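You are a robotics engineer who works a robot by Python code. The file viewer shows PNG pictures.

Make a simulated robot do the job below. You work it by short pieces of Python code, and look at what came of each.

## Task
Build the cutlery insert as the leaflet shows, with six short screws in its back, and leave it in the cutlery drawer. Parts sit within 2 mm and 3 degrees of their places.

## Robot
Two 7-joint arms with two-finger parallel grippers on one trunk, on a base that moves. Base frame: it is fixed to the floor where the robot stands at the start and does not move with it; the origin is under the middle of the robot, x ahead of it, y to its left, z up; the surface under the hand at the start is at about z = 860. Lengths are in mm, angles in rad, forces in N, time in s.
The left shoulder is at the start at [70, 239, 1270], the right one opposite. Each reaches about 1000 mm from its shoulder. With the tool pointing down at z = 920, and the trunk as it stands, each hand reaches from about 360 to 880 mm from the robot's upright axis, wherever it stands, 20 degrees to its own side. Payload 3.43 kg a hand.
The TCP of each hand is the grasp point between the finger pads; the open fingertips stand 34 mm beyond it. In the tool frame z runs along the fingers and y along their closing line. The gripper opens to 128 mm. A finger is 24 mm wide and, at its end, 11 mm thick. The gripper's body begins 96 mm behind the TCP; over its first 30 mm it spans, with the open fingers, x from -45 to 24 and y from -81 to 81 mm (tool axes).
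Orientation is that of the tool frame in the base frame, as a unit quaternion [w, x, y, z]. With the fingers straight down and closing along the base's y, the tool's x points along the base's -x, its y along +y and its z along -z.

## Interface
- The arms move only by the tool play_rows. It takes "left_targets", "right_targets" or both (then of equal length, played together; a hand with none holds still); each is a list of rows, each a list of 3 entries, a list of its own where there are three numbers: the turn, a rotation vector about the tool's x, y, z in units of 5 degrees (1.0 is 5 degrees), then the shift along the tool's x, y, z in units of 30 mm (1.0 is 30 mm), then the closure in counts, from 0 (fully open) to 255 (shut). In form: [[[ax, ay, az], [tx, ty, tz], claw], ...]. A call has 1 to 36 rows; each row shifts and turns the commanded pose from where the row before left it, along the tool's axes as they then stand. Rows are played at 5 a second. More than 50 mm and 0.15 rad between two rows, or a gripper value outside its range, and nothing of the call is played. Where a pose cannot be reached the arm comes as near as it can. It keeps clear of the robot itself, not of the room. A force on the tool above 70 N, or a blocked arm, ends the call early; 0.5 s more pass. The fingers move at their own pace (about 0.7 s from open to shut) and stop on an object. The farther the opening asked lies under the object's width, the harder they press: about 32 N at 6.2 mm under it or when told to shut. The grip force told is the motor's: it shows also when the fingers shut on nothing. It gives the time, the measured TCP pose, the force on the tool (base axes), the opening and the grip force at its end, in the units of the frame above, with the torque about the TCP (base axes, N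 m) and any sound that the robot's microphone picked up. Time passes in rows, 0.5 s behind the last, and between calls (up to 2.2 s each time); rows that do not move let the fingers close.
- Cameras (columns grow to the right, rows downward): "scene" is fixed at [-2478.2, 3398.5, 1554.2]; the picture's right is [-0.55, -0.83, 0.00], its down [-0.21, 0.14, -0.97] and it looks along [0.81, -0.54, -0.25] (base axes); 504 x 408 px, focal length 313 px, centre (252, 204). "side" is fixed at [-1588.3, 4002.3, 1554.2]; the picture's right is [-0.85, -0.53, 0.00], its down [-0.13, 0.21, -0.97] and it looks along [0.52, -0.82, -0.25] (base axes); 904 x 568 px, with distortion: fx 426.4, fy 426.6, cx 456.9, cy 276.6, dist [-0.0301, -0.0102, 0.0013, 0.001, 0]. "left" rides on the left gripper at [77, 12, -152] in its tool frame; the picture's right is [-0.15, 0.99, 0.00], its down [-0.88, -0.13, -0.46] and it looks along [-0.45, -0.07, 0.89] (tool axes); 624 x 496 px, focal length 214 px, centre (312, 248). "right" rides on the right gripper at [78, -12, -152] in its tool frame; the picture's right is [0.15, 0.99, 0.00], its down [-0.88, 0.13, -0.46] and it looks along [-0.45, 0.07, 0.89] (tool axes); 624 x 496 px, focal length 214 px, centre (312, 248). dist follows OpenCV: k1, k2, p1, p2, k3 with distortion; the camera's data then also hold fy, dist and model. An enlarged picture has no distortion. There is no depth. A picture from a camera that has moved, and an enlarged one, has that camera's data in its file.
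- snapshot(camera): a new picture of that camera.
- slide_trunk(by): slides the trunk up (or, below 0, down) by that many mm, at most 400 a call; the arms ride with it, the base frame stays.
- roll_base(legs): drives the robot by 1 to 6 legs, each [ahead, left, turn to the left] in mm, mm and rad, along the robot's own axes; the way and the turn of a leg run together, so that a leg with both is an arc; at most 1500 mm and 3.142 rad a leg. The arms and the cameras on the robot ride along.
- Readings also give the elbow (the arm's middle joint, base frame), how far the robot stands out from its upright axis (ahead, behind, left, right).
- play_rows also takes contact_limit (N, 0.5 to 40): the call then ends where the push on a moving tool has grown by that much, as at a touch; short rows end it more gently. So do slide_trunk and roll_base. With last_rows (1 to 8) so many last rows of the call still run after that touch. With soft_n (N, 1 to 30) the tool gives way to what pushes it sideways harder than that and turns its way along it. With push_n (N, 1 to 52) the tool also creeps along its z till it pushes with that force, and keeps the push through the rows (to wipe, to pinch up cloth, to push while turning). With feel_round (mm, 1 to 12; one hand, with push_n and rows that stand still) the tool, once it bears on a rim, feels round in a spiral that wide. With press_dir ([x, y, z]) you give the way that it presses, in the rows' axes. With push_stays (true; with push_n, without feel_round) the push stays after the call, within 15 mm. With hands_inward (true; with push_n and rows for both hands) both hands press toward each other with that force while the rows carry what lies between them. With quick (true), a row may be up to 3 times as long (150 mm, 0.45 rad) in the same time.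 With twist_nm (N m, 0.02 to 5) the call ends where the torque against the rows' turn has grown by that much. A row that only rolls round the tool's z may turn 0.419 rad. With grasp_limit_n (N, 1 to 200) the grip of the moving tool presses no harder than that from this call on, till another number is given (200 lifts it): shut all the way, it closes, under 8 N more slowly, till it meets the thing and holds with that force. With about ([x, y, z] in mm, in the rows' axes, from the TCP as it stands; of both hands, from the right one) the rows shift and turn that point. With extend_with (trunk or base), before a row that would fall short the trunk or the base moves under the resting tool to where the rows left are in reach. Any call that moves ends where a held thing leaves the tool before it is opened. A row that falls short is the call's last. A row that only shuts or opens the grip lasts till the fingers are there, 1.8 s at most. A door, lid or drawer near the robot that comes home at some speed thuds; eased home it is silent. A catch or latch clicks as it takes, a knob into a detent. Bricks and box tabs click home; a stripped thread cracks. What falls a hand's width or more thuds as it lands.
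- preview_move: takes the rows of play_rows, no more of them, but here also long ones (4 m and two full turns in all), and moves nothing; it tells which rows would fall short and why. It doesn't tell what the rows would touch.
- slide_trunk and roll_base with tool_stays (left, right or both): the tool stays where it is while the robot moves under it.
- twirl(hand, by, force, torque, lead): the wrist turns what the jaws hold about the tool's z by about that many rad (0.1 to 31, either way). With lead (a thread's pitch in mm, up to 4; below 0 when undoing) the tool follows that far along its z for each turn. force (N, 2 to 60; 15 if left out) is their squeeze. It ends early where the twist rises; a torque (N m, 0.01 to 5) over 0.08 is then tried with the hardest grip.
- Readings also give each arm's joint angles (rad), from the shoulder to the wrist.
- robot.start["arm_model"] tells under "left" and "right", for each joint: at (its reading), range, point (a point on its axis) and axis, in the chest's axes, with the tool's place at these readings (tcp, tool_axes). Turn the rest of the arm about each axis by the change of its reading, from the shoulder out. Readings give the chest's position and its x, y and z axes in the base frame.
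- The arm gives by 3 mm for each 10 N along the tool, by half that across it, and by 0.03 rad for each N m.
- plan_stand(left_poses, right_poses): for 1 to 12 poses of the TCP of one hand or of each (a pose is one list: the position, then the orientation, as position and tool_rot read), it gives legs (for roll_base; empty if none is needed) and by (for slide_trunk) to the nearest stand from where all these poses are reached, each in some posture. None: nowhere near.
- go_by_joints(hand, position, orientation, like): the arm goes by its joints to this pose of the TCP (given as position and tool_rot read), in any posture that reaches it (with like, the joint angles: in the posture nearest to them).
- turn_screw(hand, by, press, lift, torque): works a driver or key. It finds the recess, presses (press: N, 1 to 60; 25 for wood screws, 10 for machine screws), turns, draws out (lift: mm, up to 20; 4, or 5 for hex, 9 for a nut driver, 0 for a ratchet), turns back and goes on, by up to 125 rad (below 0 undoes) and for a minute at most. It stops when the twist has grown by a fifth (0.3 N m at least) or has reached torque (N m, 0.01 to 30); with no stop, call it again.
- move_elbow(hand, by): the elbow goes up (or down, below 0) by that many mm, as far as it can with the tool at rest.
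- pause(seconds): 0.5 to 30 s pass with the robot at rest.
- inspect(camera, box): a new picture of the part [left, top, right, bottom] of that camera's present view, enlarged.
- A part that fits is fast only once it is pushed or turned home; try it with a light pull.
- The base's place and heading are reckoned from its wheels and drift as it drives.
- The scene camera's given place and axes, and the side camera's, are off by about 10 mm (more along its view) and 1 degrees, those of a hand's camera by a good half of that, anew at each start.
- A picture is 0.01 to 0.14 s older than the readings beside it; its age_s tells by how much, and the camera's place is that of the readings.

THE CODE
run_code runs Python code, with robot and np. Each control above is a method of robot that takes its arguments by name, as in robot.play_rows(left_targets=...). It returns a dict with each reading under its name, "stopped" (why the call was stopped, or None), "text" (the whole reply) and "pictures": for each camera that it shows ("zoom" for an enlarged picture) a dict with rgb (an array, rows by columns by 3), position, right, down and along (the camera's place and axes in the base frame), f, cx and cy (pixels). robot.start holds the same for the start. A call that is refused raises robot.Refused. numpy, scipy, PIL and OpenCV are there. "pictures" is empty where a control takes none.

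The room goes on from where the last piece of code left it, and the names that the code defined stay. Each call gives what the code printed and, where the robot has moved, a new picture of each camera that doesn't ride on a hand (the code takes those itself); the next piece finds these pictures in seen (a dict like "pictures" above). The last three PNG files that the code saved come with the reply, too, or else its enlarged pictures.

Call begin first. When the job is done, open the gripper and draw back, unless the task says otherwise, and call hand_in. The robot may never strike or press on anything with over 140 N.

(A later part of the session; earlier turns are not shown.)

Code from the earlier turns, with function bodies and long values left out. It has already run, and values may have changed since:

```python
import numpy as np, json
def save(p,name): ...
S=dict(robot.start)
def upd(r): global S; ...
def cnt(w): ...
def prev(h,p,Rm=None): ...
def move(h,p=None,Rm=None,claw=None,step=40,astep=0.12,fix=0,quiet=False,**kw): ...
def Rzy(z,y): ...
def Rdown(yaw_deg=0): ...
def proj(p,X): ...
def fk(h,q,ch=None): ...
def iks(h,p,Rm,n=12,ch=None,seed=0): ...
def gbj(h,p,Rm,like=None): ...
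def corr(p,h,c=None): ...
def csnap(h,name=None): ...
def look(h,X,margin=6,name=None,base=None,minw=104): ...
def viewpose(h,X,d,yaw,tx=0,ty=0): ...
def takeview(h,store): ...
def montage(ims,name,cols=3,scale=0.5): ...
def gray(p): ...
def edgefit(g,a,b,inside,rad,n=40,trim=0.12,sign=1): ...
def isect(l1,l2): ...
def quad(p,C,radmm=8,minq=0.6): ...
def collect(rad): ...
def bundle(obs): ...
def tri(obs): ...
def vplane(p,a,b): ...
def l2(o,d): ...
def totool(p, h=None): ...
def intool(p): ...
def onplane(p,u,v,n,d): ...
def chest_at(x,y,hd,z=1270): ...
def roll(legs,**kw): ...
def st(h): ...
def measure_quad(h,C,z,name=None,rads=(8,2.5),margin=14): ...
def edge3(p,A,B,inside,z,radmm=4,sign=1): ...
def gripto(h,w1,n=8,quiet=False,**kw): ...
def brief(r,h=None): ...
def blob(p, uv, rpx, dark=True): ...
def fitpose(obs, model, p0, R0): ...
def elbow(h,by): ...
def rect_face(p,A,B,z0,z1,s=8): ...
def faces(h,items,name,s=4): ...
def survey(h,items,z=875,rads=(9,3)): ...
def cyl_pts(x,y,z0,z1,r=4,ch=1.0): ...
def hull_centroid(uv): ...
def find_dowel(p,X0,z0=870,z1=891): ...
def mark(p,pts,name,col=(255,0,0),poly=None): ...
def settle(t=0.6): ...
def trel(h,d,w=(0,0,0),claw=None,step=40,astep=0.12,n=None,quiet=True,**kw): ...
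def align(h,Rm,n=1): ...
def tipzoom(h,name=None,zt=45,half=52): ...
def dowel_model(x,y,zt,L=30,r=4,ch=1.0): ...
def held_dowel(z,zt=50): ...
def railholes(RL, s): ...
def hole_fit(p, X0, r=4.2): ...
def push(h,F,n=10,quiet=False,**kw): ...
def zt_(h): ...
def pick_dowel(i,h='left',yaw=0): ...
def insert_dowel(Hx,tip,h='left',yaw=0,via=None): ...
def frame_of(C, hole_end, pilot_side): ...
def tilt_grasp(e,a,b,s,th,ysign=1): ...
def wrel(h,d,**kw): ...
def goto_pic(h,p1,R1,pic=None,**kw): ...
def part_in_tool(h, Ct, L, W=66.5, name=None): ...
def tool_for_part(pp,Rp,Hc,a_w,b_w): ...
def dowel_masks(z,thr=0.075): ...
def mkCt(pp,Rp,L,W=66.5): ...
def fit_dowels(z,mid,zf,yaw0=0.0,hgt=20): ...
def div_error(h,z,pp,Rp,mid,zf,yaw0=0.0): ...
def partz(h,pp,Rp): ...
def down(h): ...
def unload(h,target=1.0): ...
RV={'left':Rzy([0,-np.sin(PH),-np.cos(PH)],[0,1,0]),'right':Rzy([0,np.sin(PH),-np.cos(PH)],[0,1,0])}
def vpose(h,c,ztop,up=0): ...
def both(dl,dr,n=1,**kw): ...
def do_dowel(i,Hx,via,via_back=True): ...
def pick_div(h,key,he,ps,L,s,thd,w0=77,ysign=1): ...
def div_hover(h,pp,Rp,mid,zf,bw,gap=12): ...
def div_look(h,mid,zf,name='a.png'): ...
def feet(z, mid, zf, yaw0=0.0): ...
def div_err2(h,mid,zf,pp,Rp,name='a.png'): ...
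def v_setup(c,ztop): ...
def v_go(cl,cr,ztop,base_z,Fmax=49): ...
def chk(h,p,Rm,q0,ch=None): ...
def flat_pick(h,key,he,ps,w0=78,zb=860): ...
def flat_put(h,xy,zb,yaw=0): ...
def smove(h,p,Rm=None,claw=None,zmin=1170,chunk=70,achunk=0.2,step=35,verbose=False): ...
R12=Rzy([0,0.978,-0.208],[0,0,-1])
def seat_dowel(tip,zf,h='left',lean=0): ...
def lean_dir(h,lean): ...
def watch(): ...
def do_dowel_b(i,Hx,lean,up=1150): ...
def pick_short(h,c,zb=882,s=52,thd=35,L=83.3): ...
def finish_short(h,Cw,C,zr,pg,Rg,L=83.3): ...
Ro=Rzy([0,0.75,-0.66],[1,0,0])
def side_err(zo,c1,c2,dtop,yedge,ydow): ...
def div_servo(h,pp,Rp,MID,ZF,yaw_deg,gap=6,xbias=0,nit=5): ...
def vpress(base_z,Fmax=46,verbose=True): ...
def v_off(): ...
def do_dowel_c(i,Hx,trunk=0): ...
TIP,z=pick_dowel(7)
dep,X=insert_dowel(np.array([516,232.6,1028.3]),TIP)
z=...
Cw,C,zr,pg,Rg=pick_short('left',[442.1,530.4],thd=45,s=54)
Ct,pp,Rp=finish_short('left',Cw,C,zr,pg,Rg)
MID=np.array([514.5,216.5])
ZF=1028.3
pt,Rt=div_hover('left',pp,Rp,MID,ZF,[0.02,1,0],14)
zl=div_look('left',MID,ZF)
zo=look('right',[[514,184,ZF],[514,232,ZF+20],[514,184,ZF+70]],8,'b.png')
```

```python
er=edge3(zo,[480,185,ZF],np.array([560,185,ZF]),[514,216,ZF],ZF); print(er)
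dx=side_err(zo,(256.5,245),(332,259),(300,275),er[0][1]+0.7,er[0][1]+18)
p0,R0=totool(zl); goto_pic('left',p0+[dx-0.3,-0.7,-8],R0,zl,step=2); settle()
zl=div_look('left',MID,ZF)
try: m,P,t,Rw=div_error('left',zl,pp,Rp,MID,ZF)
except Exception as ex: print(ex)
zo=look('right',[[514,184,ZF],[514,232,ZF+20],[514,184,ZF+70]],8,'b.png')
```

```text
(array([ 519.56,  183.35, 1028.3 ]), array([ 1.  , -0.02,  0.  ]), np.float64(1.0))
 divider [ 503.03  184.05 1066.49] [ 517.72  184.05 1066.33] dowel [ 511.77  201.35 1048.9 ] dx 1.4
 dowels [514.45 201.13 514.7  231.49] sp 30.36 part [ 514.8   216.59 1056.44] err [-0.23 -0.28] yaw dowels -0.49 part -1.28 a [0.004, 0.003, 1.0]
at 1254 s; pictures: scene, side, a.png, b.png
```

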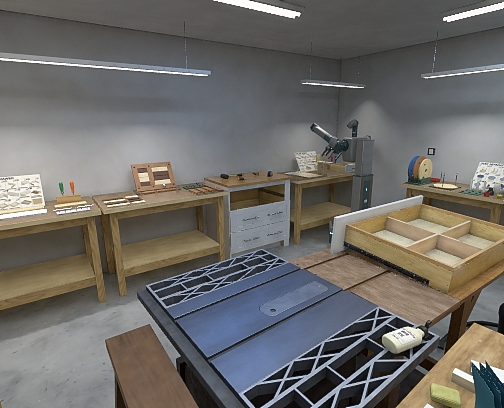

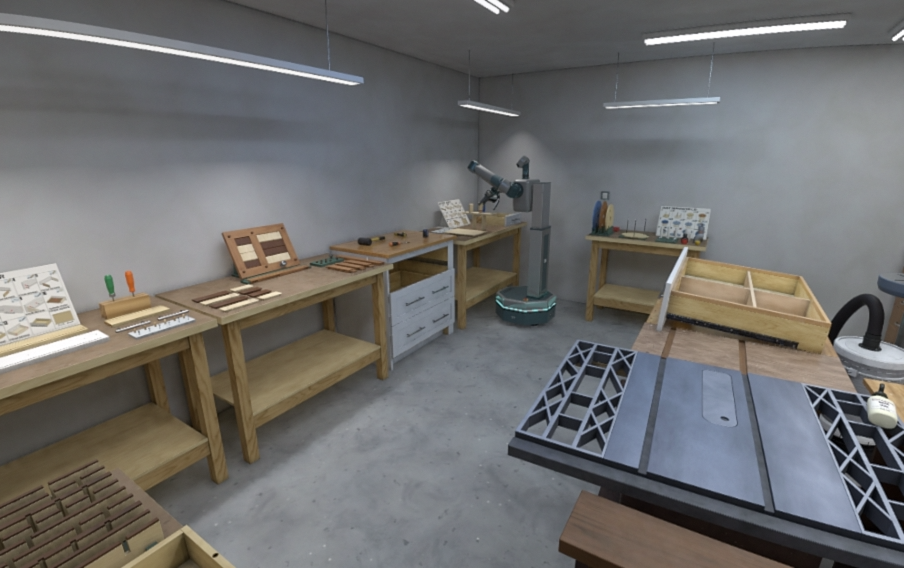

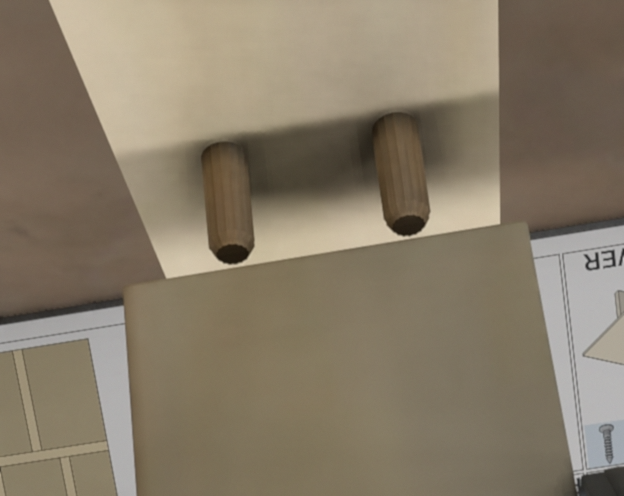

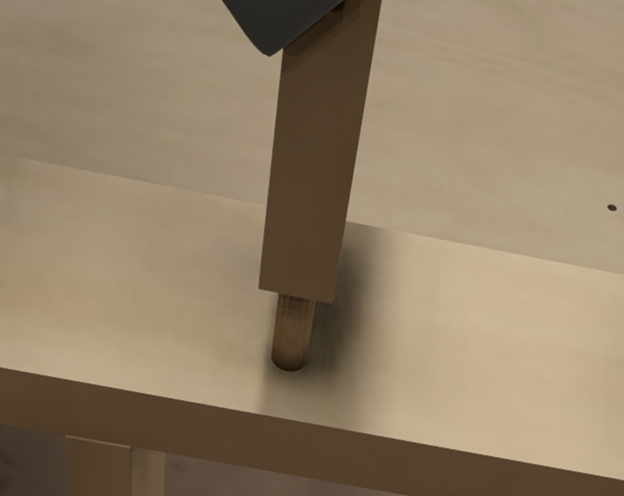

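```python
wrel('left',[0,-0.2,-2],step=1.5)
r=wrel('left',[0,0,-14],step=0.7,contact_limit=3.5,quiet=False); settle(); print(partz('left',pp,Rp)-[0,0,ZF])
for F in(9,15):
    r=push('left',F,8,press_dir=down('left'),quiet=True); print(r['left_force'],partz('left',pp,Rp)-[0,0,ZF])
if partz('left',pp,Rp)[2]-ZF<16.2:
    for F in(22,29):
        r=push('left',F,8,press_dir=down('left'),quiet=True); print(r['left_force'],partz('left',pp,Rp)-[0,0,ZF])
    zb=partz('left',pp,Rp)[2]
    zo=look('right',[[514,184,ZF],[514,232,ZF+20],[514,184,ZF+70]],8,'c.png')
    print(unload('left')); gripto('left',90,4,quiet=True)
    wrel('left',[0,0,75],step=20)
    ztop=zb+83.3; c=np.array([514,216.])
    move('left',[500,260,1220],Rzy([0.2,-0.2,-0.95],[0,1,0]),quiet=True)
    smove('right',[514,60,1190],RV['right'])
    zz,Cq=v_setup(c,ztop)
```

```text
t=1258.4 stop=stopped in row 15 (left hand): the force on the tool changed by as much as was asked; the 
 left p=[488.7, 217.6, 1124.7] z=[0.703, -0.006, -0.711] y=[0.002, 1.0, -0.006] F=[-0.8, -0.2, 0.3] T=[0.08, 0.02, 0.02] w=65.7 g=31.2
[515.32 216.33  16.89]
[-1.5, -0.2, 9.0] [515.32 216.28  14.36]
[-2.3, -1.4, 14.0] [517.02 216.12  14.9 ]
[0.0, -0.1, 22.1] [517.17 215.55  12.  ]
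[-0.9, 0.7, 26.8] [517.52 215.71  11.22]
[1.7, -1.1, 1.4]
  q [1.915, 0.656, -1.676, 2.021, 1.969, -1.089, 1.318] elbow [401.6, 673.8, 1394.7] out [574.0, 299.0, 546.0, 617.0]
  q [1.986, 0.731, -1.712, 2.016, -1.082, 1.119, -1.916] elbow [377.1, -302.0, 1408.9] out [572.0, 299.0, 546.0, 575.0]
at 1292 s; pictures: scene, side, c.png, a.png, b.png
```

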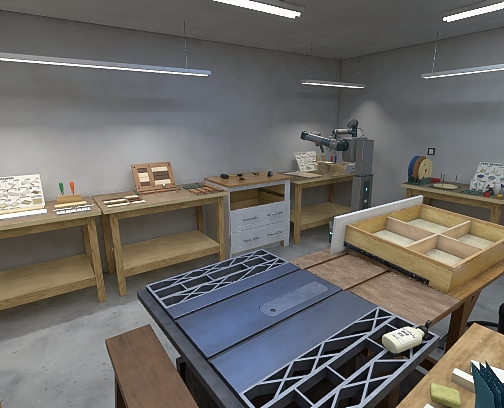

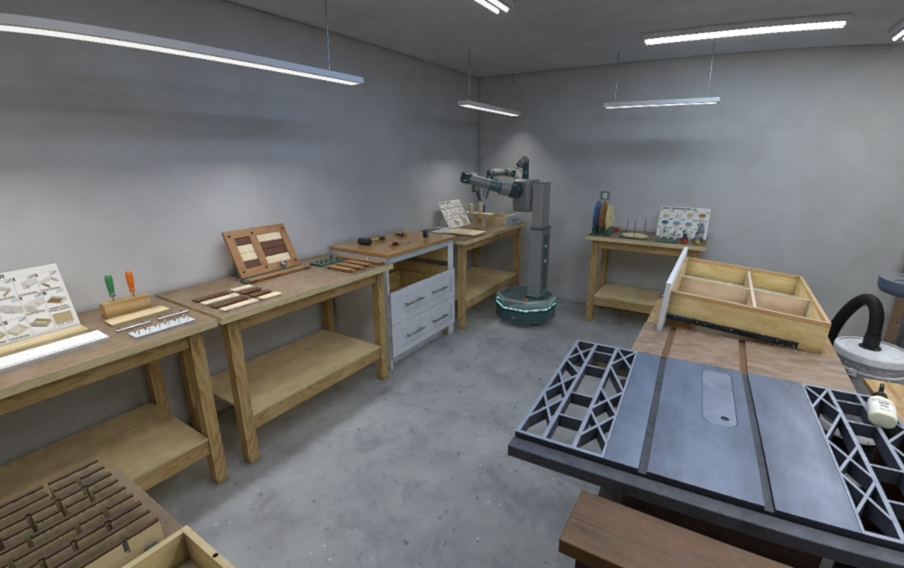

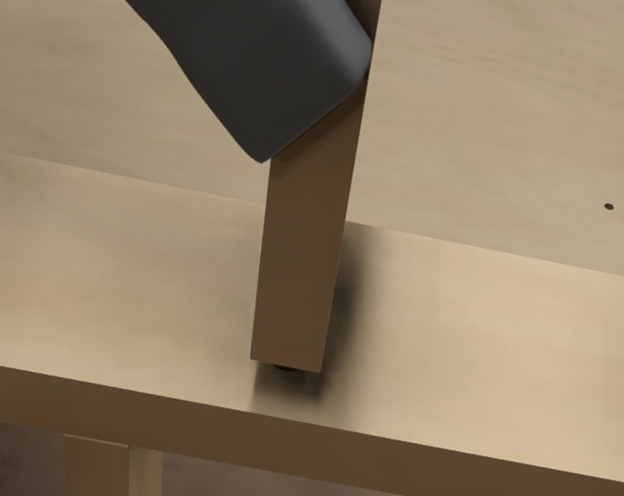

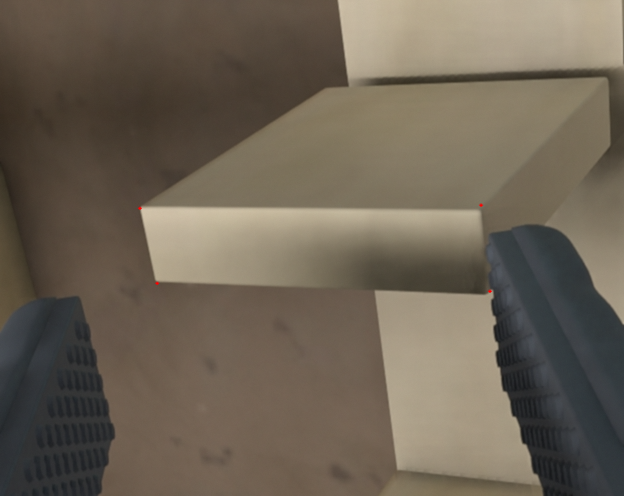

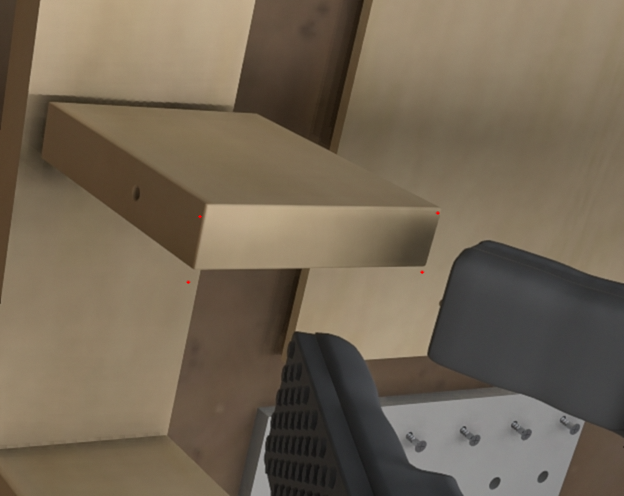

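```python
LEAN=0.0
log=v_go([514.2,216],[511.7,217],ztop,ZF+83.3,49)
v_off()
move('left',[520,420,1200],Rdown(0),claw=0,quiet=True)
smove('right',[530,90,1170],RV['right'],claw=0); smove('right',[560,40,1060],Ro); settle()
zo=look('right',[[465,184,ZF-25],[530,184,ZF+15]],8,'a.png'); zo=look('right',[[575,184,ZF-25],[640,184,ZF+15]],8,'b.png'); P=csnap('right','c.png')
```

```text
t=1299.3 stop=stopped in row 10 (left hand): the force on the tool changed by as much as was asked; the 
 left p=[514.2, 246.9, 1156.9] z=[0.0, -0.455, -0.89] y=[0.0, 0.89, -0.455] F=[-0.6, -0.7, 0.1] T=[0.02, 0.0, 0.01] w=0.0 g=25.5
t=1302.2 stop=stopped in row 12 (right hand): the force on the tool changed by as much as was asked; the
 right p=[511.8, 186.4, 1157.3] z=[-0.002, 0.462, -0.887] y=[0.0, 0.887, 0.462] F=[-0.1, -0.6, 1.3] T=[0.02, -0.02, -0.02] w=0.0 g=25.0
  L [ 0.9 -0.7  0.7] R [-0.1 -0.6  1.3] gap [10.1 10.4] drift [0. 0.]
  L [ 1.2 -0.4  3.4] R [0.3 0.6 4.1] gap [10.1 10.3] drift [-0.3 -0.2]
  L [ 1.6 -2.   8.8] R [ 0.   1.5 10.7] gap [10.  10.3] drift [-0.4 -0.2]
  L [ 1.5 -0.5 12.3] R [-1.1 -1.1 16.8] gap [ 9.6 10.3] drift [-0.7  0.3]
  L [ 0.8 -0.8 17.2] R [-1.7 -0.1 16.1] gap [9.7 9.3] drift [-0.6  0.9]
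  L [ 1.9  2.7 21.4] R [-1.3 -2.1 20.3] gap [6.5 7.8] drift [-1.6 -0.2]
  L [ 0.4  2.1 20.7] R [-1.  -0.6 21.6] gap [6.1 7.3] drift [-1.6 -0.3]
  L [-0.5 -0.1 23.4] R [ 1.7 -1.5 22.2] gap [6.7 6.4] drift [-1.1  0.3]
  L [ 0.8  0.4 26.5] R [ 0.1 -0.7 24.1] gap [5.8 6.3] drift [-1.  0.]
  L [ 1.   1.7 28.4] R [-0.8  0.6 25.7] gap [4.8 4.4] drift [-2.2  0.8]
  L [ 1.2  1.  27.6] R [ 1.  -1.7 28. ] gap [4.3 4.3] drift [-2.2  0.5]
  L [-1.   1.7 29.1] R [ 1.6 -0.4 29.2] gap [4.8 3.9] drift [-1.3  0.4]
  L [ 1.8  1.1 29.7] R [-0.6 -1.4 33.1] gap [2.6 3.7] drift [-1.2  0.3]
  L [ 1.   1.7 31.9] R [-0.6 -3.1 33.8] gap [1.9 2. ] drift [-1.3  0.7]
  L [ 1.6  3.  37.9] R [ 0.5 -1.4 34. ] gap [1.1 1.5] drift [-1.2  0.9]
  L [ 3.8  0.8 37.2] R [-1.8 -1.2 38.2] gap [-0.1 -0.3] drift [-1.3  0.2]
  L [ 3.7  2.1 38. ] R [-1.6 -2.4 38.7] gap [-0.4 -0.6] drift [-1.3  0.2]
  L [ 0.8  0.7 40.2] R [-1.6 -1.6 39.9] gap [-0.8  0.2] drift [-1.4  0.4]
  L [ 0.8  2.  44.5] R [-1.1 -2.3 41.5] gap [-1.9 -1.8] drift [-1.5  0.5]
  L [ 1.9  3.5 43.7] R [-0.1 -2.  44. ] gap [-2.2 -2.1] drift [-1.6  0.4]
  L [ 2.   2.4 45.7] R [ 0.  -2.2 46.6] gap [-2.3 -2.2] drift [-1.6  0.4]
  L [ 1.   1.8 48.4] R [ 0.8 -0.7 48.2] gap [-2.3 -2.3] drift [-1.7  0.4]
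[1.7, 1.1, 46.4] [0.8, -0.4, 47.3]
[1.6, 2.8, 38.6] [-1.6, -2.8, 37.0]
[0.3, 1.0, 32.1] [-1.8, -2.6, 31.0]
[0.1, 2.6, 27.9] [-1.8, -1.2, 26.2]
[-0.1, 0.7, 21.1] [-1.8, -0.5, 23.7]
[-0.3, -1.2, 13.6] [0.6, -0.5, 14.0]
[0.7, -0.9, 7.2] [-2.3, 0.3, 11.6]
[0.4, -3.3, 5.8] [-1.4, 2.6, 4.8]
[1.3, 1.8, 1.9] [-0.2, 0.0, 1.7]
t=1328.4 stop=None
 left p=[512.1, 248.8, 1168.8] z=[0.0, -0.455, -0.89] y=[-0.002, 0.89, -0.455] F=[-0.3, 0.5, -0.1] T=[0.01, 0.0, 0.01] w=0.0 g=25.1
 right p=[511.5, 183.0, 1167.7] z=[-0.001, 0.46, -0.888] y=[0.002, 0.888, 0.46] F=[0.1, 0.8, 0.5] T=[-0.01, 0.04, 0.0] w=0.0 g=25.3
at 1343 s; pictures: scene, side, a.png, b.png, c.png
```

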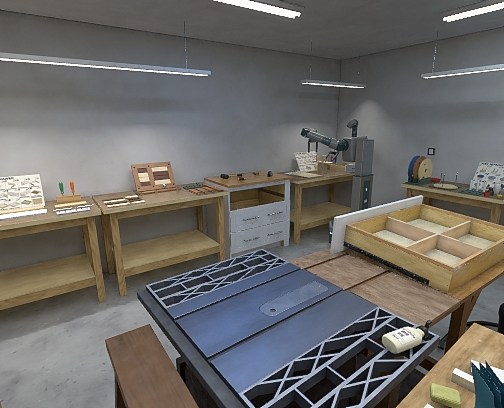

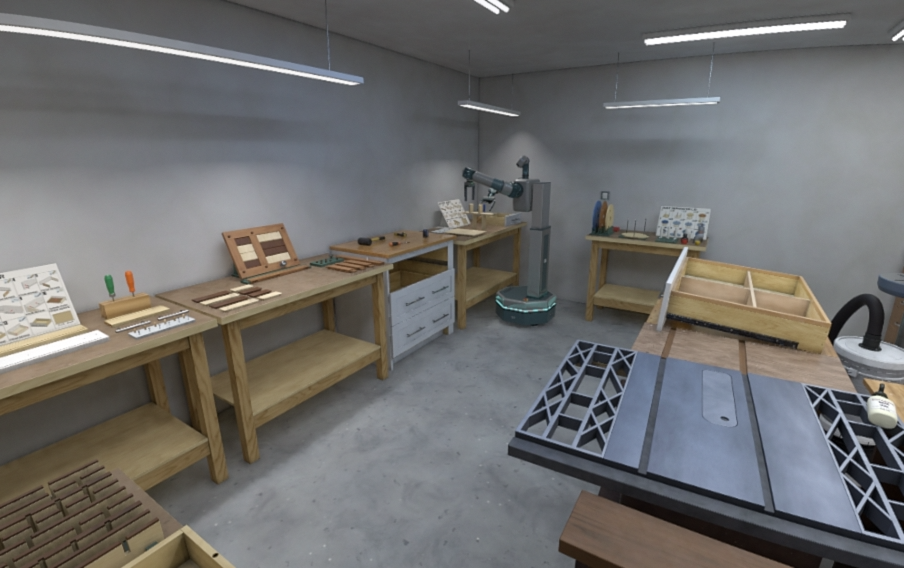

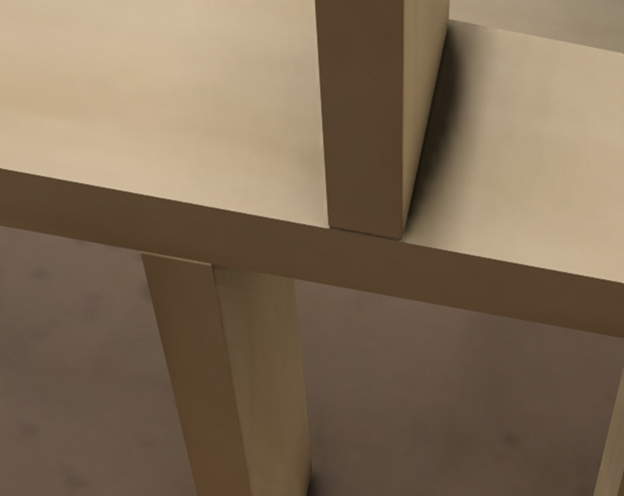

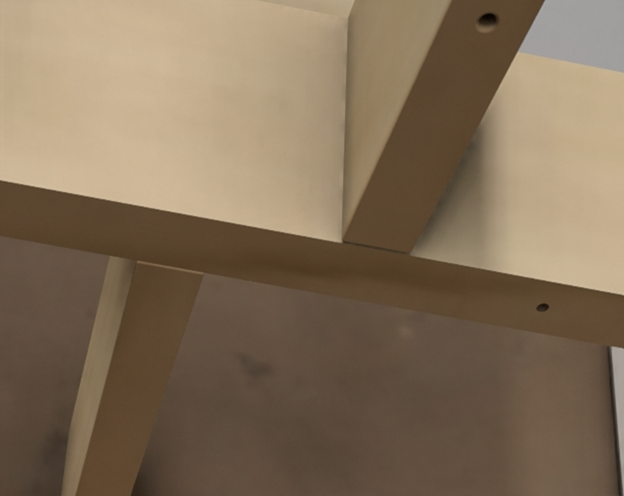

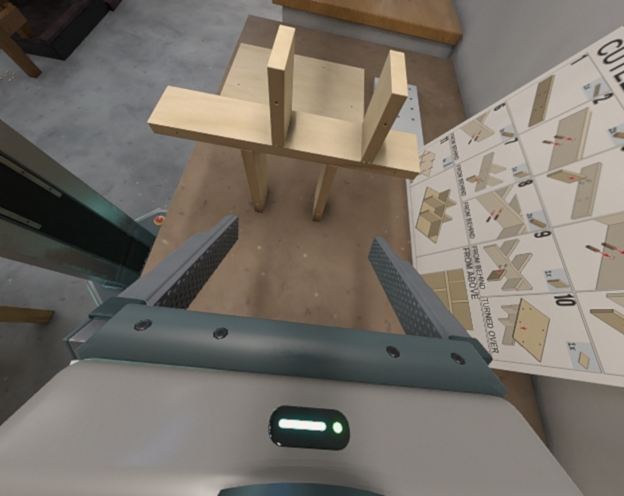

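```python
move('left',[520,600,1150],Rdown(0),quiet=True)
smove('right',[545,80,1130],Rzy([0,0.75,-0.66],[0,-0.66,-0.75]),claw=cnt(80),zmin=1230); st('right')
smove('right',[545,125,1110],R12,zmin=1230,achunk=0.12,verbose=True)
smove('right',[545,130,1036],R12,zmin=1230,chunk=30,verbose=True); st('right'); settle()
Cq=np.array([[521.5,184,ZF],[578.5,183,ZF-15],[578.5,183,ZF],[521.5,184,ZF-15]])
z=look('right',Cq,40); mark(z,Cq,'a.png');
```

```text
q [2.077, 0.834, -2.251, 1.976, -0.524, 0.595, 0.41] elbow [341.2, -340.6, 1410.5] out [653.0, 299.0, 694.0, 625.0]
[545.7, 90.4, 1126.2] [343.0, -350.2, 1377.3]
[545.5, 98.2, 1121.2] [341.7, -360.9, 1343.0]
[546.8, 108.9, 1120.6] [341.9, -364.5, 1315.1]
[544.2, 116.8, 1114.6] [342.0, -368.0, 1277.9]
[544.7, 125.1, 1110.1] [340.4, -365.4, 1241.4]
[544.5, 127.2, 1085.0] [341.5, -363.5, 1222.4]
right elbow [363.0, -349.6, 1283.5] [1.642, 0.873, -2.077, 1.904, 0.243, 0.546, -0.529] None {}
[544.1, 128.4, 1059.5] [361.8, -348.1, 1264.7]
[545.4, 128.0, 1037.9] [368.7, -344.4, 1245.7]
  q [1.522, 0.853, -2.046, 1.854, 0.227, 0.553, -0.597] elbow [368.7, -344.4, 1245.7] out [652.0, 299.0, 694.0, 627.0]
at 1364 s; pictures: scene, side, a.png
```

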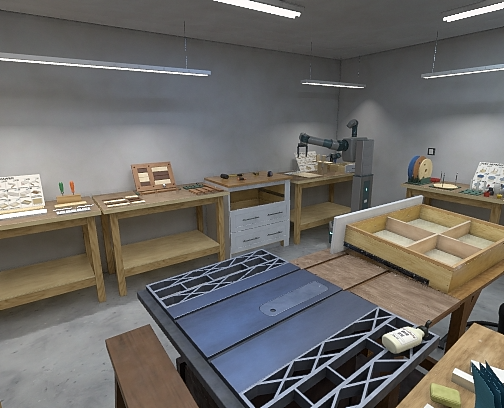

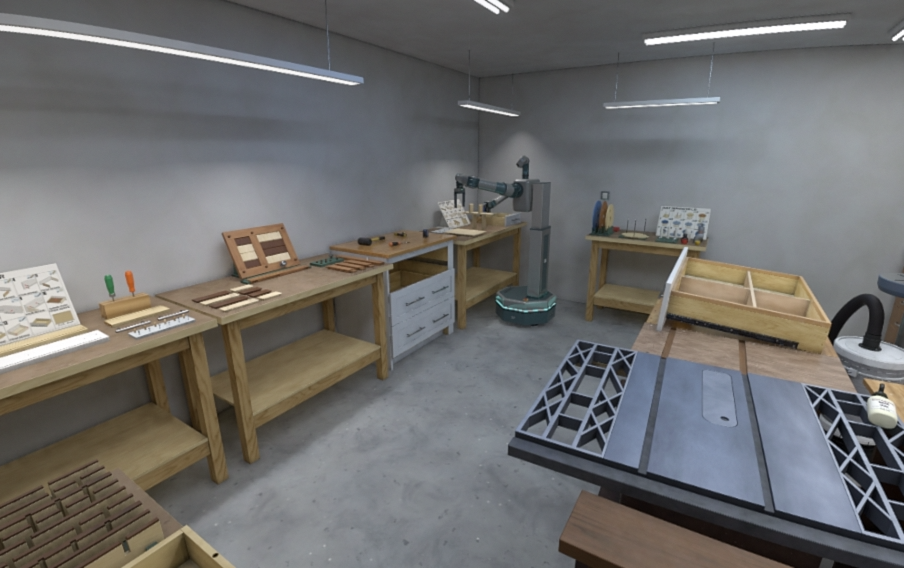

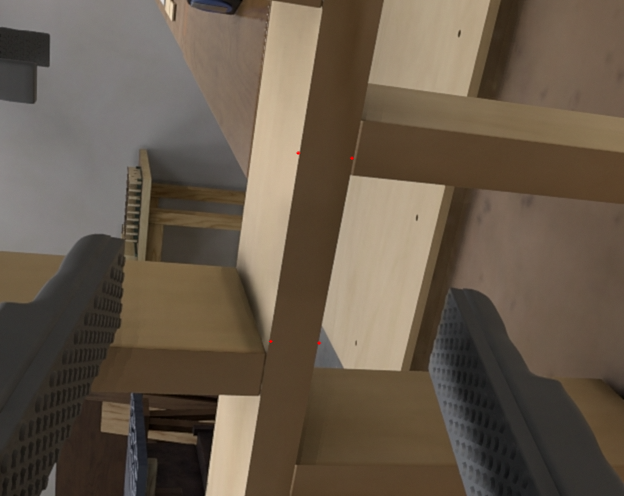

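```python
Rh=Rzy([0.02,1,0],[0,0,-1])
smove('right',[544,190,1030],R12,zmin=1230,chunk=30)
smove('right',[544,204,1021],Rh,zmin=1230,achunk=0.08,verbose=True); move('right',[544,204,1020.3],Rh,quiet=True,claw=cnt(35)); st('right'); settle()
z=tipzoom('right','a.png',20,70)
T=intool(z); p0,R0=totool(z); print(p0)
```

```text
[544.5, 193.6, 1026.9] [388.9, -307.2, 1207.7]
right elbow [419.0, -275.8, 1276.4] [1.618, 0.642, -2.281, 1.841, 0.826, 0.595, -1.127] None {}
[544.1, 196.8, 1024.0] [420.9, -279.6, 1244.5]
[543.2, 204.5, 1020.1] [418.0, -280.0, 1222.8]
  q [1.47, 0.649, -2.161, 1.782, 0.799, 0.682, -1.154] elbow [418.0, -280.0, 1222.8] out [648.0, 299.0, 694.0, 562.0]
[ 542.58  203.53 1021.61]
at 1372 s; pictures: scene, side, a.png
```

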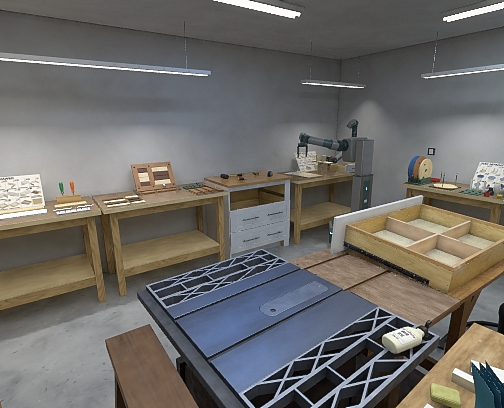

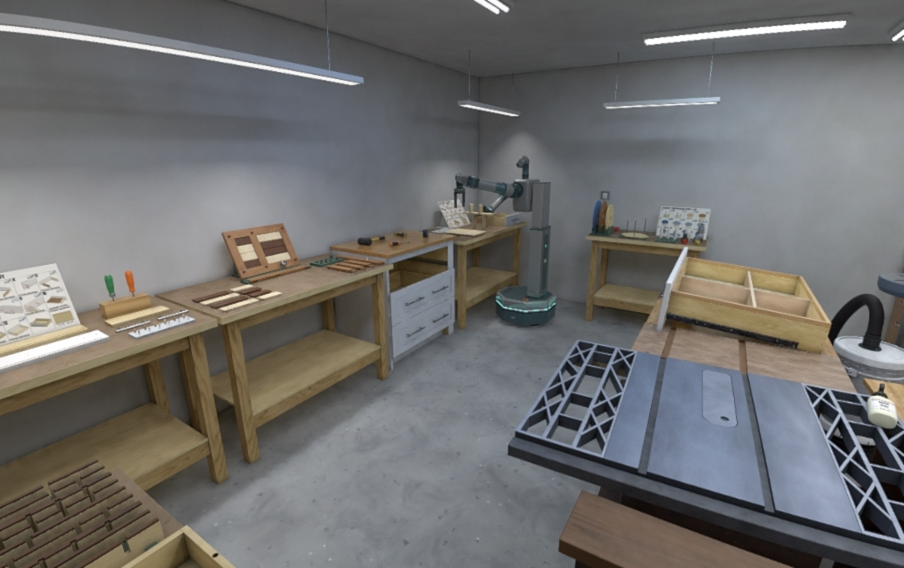

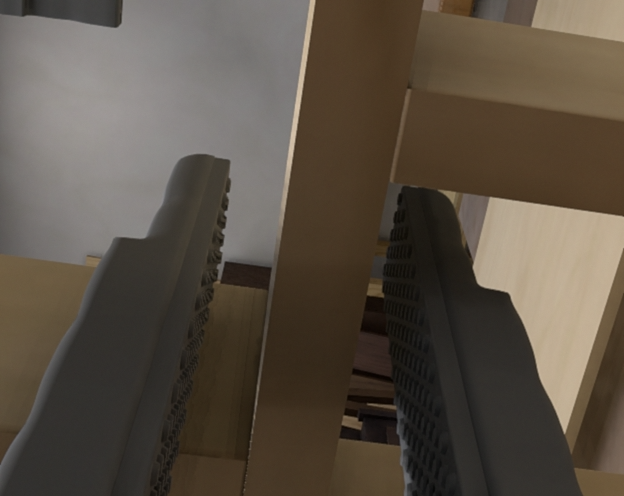

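```python
import inspect as _i
gripto('right',15,6); gripto('right',0,2)
print(S['right_mean force']); st('right')
p=csnap('right','r.png')
```

```text
t=1374.1 stop=None
 right p=[542.9, 203.9, 1020.9] z=[0.021, 1.0, 0.003] y=[0.001, 0.003, -1.0] F=[-0.6, -1.1, -2.7] T=[-0.12, 0.02, 0.01] w=15.9 g=1.6
 extra {'left_mean force': [0.14, 0.01, 0.06], 'right_mean force': [-0.17, -0.24, -0.9]}
t=1375.7 stop=None
 right p=[543.1, 204.1, 1020.9] z=[0.023, 1.0, -0.004] y=[-0.0, -0.004, -1.0] F=[0.2, 0.4, 0.3] T=[-0.06, -0.07, -0.02] w=14.8 g=29.7
 extra {'left_mean force': [-0.08, -0.03, 0.15], 'right_mean force': [-0.16, -0.11, -0.55]}
[-0.16, -0.11, -0.55]
  q [1.464, 0.654, -2.154, 1.789, 0.799, 0.667, -1.162] elbow [415.8, -278.5, 1222.3] out [647.0, 299.0, 694.0, 563.0]
at 1376 s; pictures: scene, side, r.png
```

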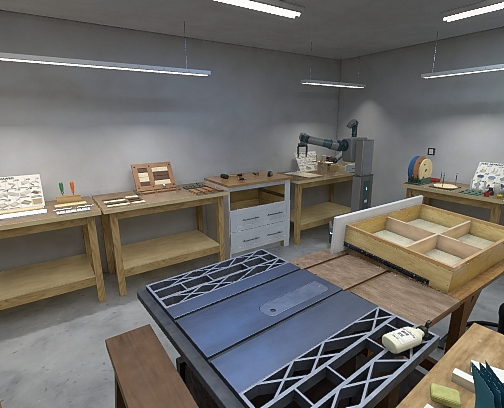

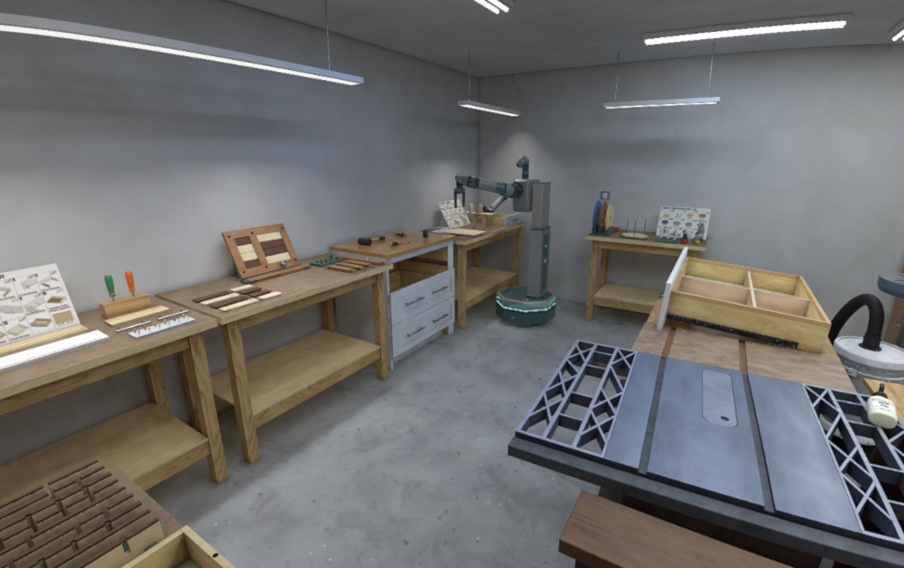

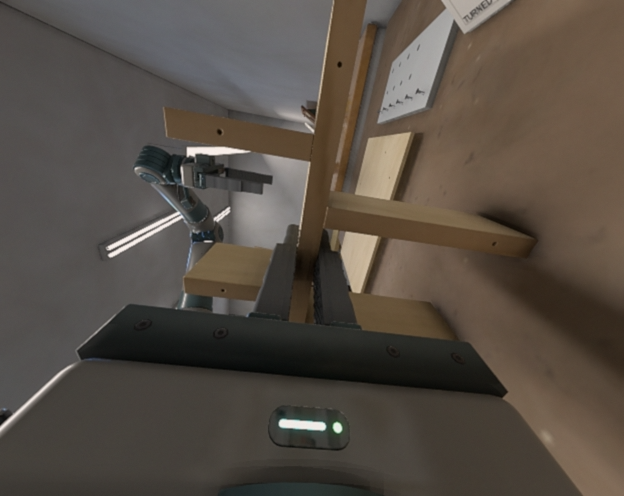

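```python
elbow('right',40)
r=wrel('right',[0,0,70],step=15,quiet=False)
settle(); brief(S,'right'); st('right')
print(prev('right',[520,220,1060],Rdown(-180)))
```

```text
right elbow [436.8, -256.6, 1257.5] [1.574, 0.585, -2.337, 1.789, 0.984, 0.778, -1.295] None {}
t=1378.6 stop=None
 right p=[544.3, 202.6, 1090.4] z=[0.023, 1.0, 0.0] y=[0.0, 0.0, -1.0] F=[0.5, 0.5, -4.9] T=[-0.07, -0.09, -0.01] w=14.8 g=29.4
t=1379.2 stop=None
 right p=[544.1, 202.3, 1090.2] z=[0.023, 1.0, 0.003] y=[-0.003, 0.003, -1.0] F=[-0.2, 0.7, -6.5] T=[-0.06, -0.02, -0.03] w=14.8 g=29.2
 extra {'left_mean force': [-0.2, -0.04, -0.2], 'right_mean force': [0.14, -0.19, -5.16]}
  q [1.607, 0.691, -2.169, 1.89, 0.859, 0.628, -1.119] elbow [411.1, -292.5, 1273.2] out [647.0, 299.0, 694.0, 575.0]
every row is in reach
at 1379 s; pictures: scene, side
```

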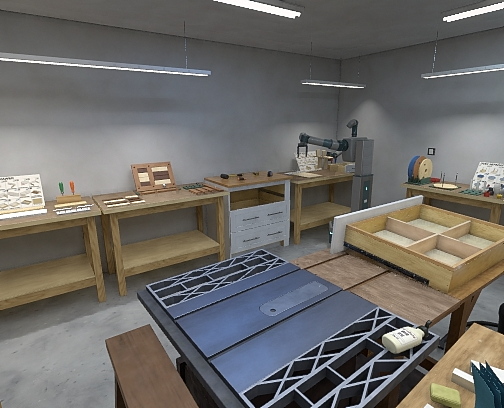

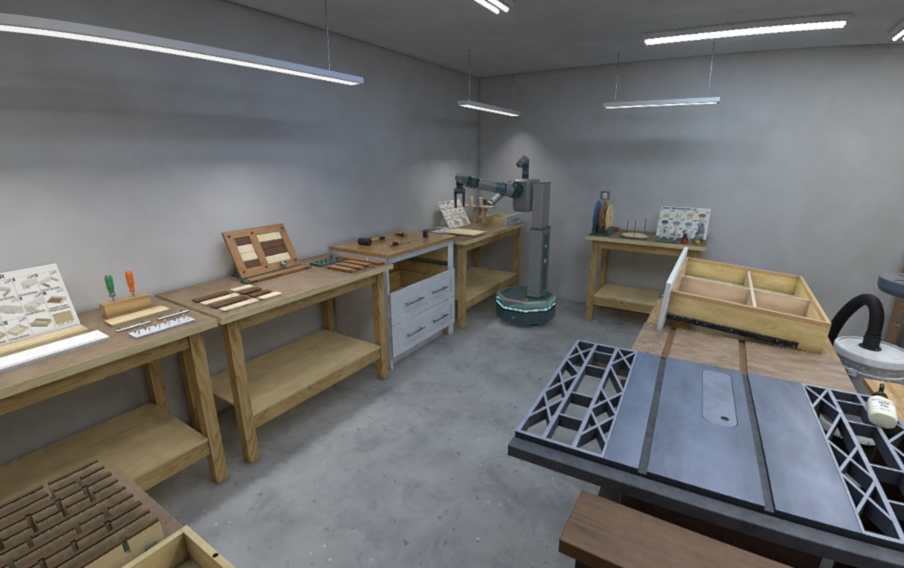

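```python
smove('right',[515,225,1060],Rdown(-180),zmin=1200,achunk=0.2,verbose=True)
settle(); brief(S,'right'); st('right')
p=csnap('right','r.png'); p=csnap('left','l.png')
```

```text
[540.9, 204.6, 1086.8] [415.6, -285.7, 1319.0]
[535.6, 208.0, 1084.3] [417.6, -256.7, 1381.3]
[534.9, 210.5, 1076.6] [423.2, -215.3, 1439.0]
[528.7, 214.0, 1076.4] [416.9, -157.9, 1493.5]
[524.8, 215.3, 1070.3] [406.8, -108.7, 1523.9]
[522.5, 220.0, 1068.6] [398.6, -54.5, 1547.9]
[518.7, 223.6, 1063.0] [389.4, -0.7, 1558.8]
[516.2, 223.7, 1060.5] [373.2, 54.4, 1560.8]
t=1389.8 stop=None
 right p=[516.1, 224.0, 1060.4] z=[-0.0, 0.004, -1.0] y=[0.002, -1.0, -0.004] F=[0.0, 0.5, -4.6] T=[0.11, -0.05, 0.0] w=14.8 g=30.0
 extra {'left_mean force': [-0.14, -0.18, 0.03], 'right_mean force': [0.15, 0.1, -5.49]}
  q [2.374, -0.18, -2.566, 1.848, -0.499, 0.602, 0.958] elbow [373.2, 54.4, 1560.8] out [622.0, 299.0, 695.0, 306.0]
at 1390 s; pictures: scene, side, r.png, l.png
```

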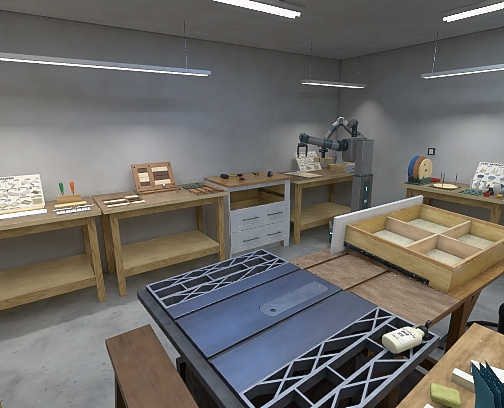

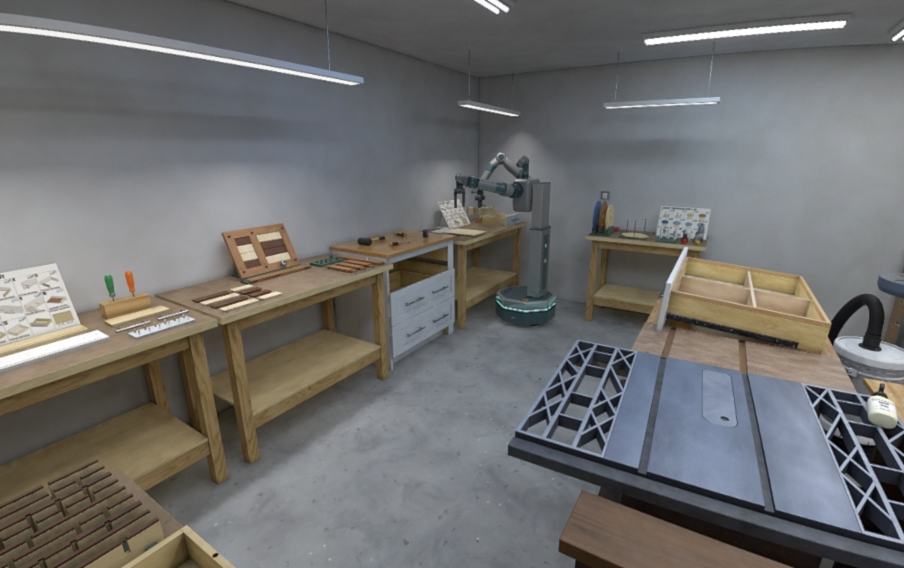

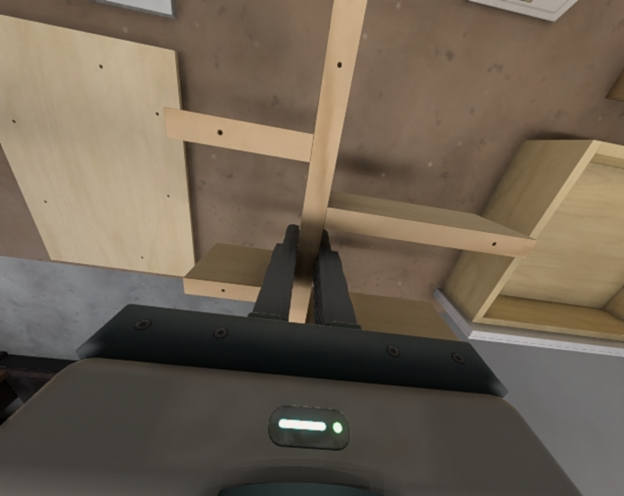

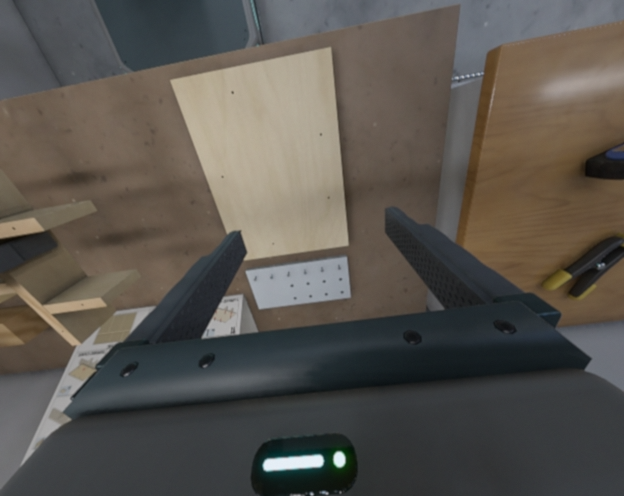

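```python
elbow('right',-60)
move('right',[505,220,930],Rdown(-180),step=25,fix=1)
settle(); print(S['right_mean force'])
r=wrel('right',[0,0,-32],step=2,contact_limit=5,quiet=False)
settle(); brief(S,'right')
```

```text
right elbow [431.1, -33.5, 1502.6] [2.173, 0.044, -2.272, 1.848, -1.016, 0.862, 1.37] None {}
t=1394.2 stop=None
 right p=[504.7, 220.0, 929.6] z=[0.004, -0.0, -1.0] y=[-0.002, -1.0, -0.0] F=[0.5, 0.3, -5.1] T=[0.12, -0.06, -0.06] w=14.8 g=28.6
[0.27, 0.09, -5.24]
t=1398.5 stop=stopped in row 16 (right hand): the force on the tool changed by as much as was asked; the
 right p=[505.9, 221.2, 905.6] z=[0.018, -0.0, -1.0] y=[-0.004, -1.0, -0.0] F=[0.6, -0.4, -1.8] T=[0.16, -0.16, -0.01] w=14.8 g=29.3
t=1399.2 stop=None
 right p=[507.3, 220.8, 906.1] z=[0.016, -0.0, -1.0] y=[-0.006, -1.0, -0.0] F=[0.0, 0.5, -4.0] T=[0.08, -0.36, -0.05] w=14.8 g=29.5
 extra {'left_mean force': [0.16, 0.21, -0.11], 'right_mean force': [-0.15, -0.22, -3.38]}
at 1399 s; pictures: scene, side
```

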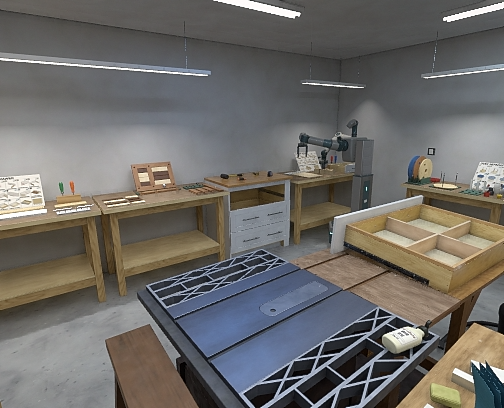

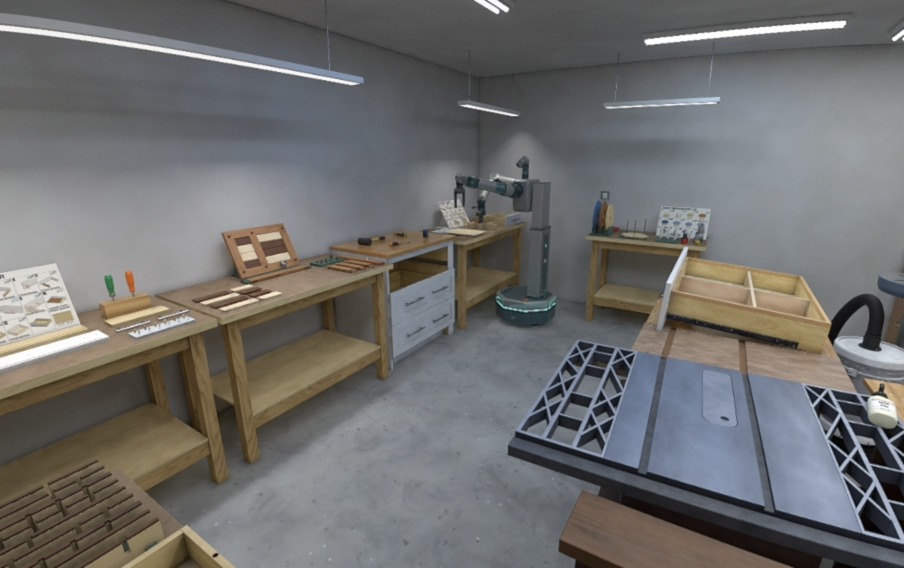

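```python
r=wrel('right',[0,0,-1.5],step=1); settle(); brief(S,'right')
gripto('right',18,8); gripto('right',35,3)
r=wrel('right',[0,0,70],step=15,contact_limit=6,quiet=False)
move('right',[500,150,1080],Rdown(-180),claw=cnt(100))
p=csnap('right','r.png')
```

```text
t=1400.3 stop=None
 right p=[506.9, 220.9, 905.9] z=[0.014, -0.0, -1.0] y=[-0.004, -1.0, -0.0] F=[-0.9, -0.5, -2.8] T=[0.12, -0.44, -0.09] w=14.8 g=29.6
 extra {'left_mean force': [-0.39, 0.23, -0.18], 'right_mean force': [-0.42, 0.13, -1.71]}
t=1402.7 stop=None
 right p=[505.7, 220.7, 905.3] z=[0.002, -0.002, -1.0] y=[-0.002, -1.0, 0.002] F=[0.2, -0.3, -1.1] T=[0.0, -0.04, 0.02] w=18.3 g=0.1
 extra {'left_mean force': [0.19, -0.05, 0.0], 'right_mean force': [-0.2, 0.16, -0.72]}
t=1404.1 stop=None
 right p=[506.2, 220.6, 905.5] z=[0.0, 0.002, -1.0] y=[-0.002, -1.0, -0.002] F=[-0.1, 1.0, 0.9] T=[-0.01, -0.02, 0.02] w=35.2 g=0.0
 extra {'left_mean force': [-0.06, 0.03, 0.04], 'right_mean force': [0.11, -0.2, -0.02]}
t=1407.4 stop=None
 right p=[505.6, 219.6, 974.4] z=[0.0, 0.002, -1.0] y=[-0.002, -1.0, -0.002] F=[-0.2, -0.2, -1.4] T=[0.02, 0.02, 0.0] w=35.2 g=0.0
t=1409.0 stop=None
 right p=[499.5, 150.5, 1078.0] z=[0.0, 0.0, -1.0] y=[0.0, -1.0, 0.0] F=[0.3, -0.7, -0.3] T=[-0.02, 0.03, 0.01] w=100.2 g=0.0
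at 1409 s; pictures: scene, side, r.png
```

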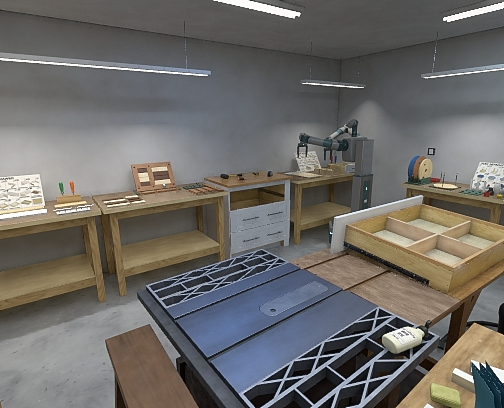

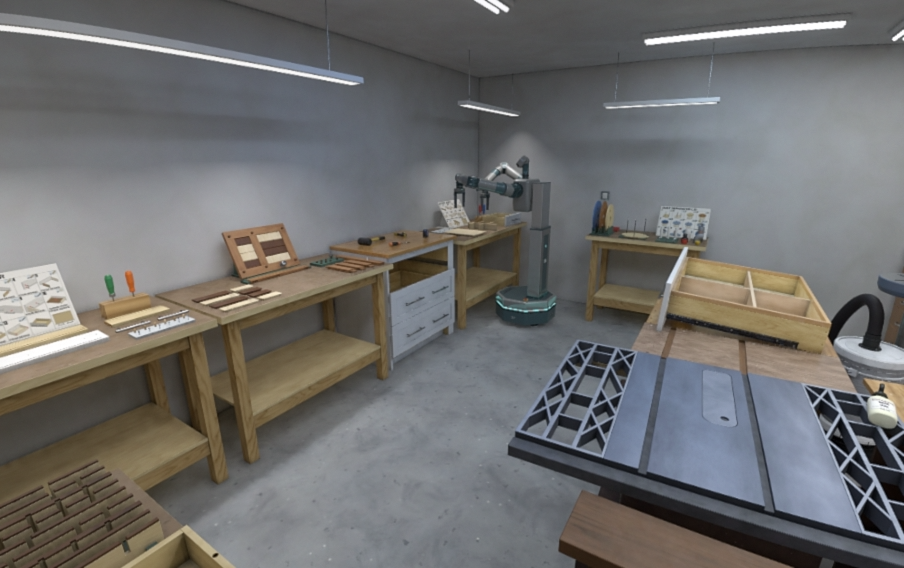

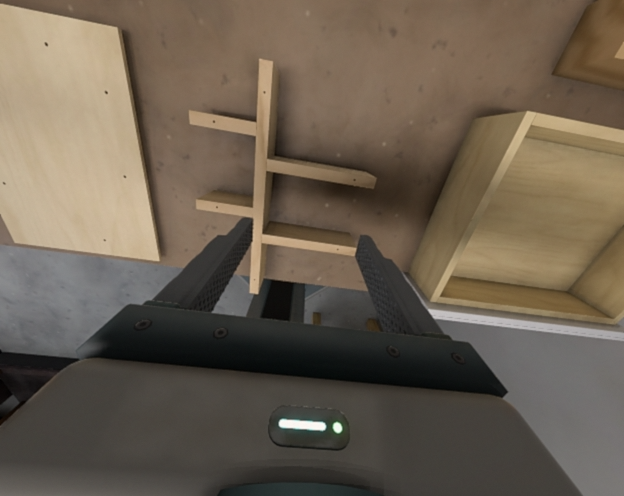

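```python
p=csnap('right')
ZT=926.5
xe=660.5; yr=220.3
G={'S1':(xe-70.5,yr+7.5+53.3),'S2':(xe-183,yr+7.5+53.3),'R1':(xe-30,yr),'R2':(xe-304.5,yr),'L1':(xe-112,yr-7.5-124),'L2':(xe-222.6,yr-7.5-124)}
ims=[]
for k,(x,y) in G.items():
    z=look('right',np.array([[x-8,y-8,ZT],[x+8,y+8,ZT]]),margin=6)
    ims.append(z)
    print(k,type(z),proj(z,np.array([x,y,ZT])))
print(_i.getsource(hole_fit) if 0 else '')
import dis
print(hole_fit.__doc__, blob.__doc__, montage.__doc__)
montage([z['rgb'] for z in ims],'m.png',cols=3,scale=0.6)
```

```text
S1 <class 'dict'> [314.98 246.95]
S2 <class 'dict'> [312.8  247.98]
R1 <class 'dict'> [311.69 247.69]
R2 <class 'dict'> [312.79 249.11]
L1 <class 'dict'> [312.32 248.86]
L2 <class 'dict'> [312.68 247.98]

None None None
at 1409 s; pictures: m.png
```

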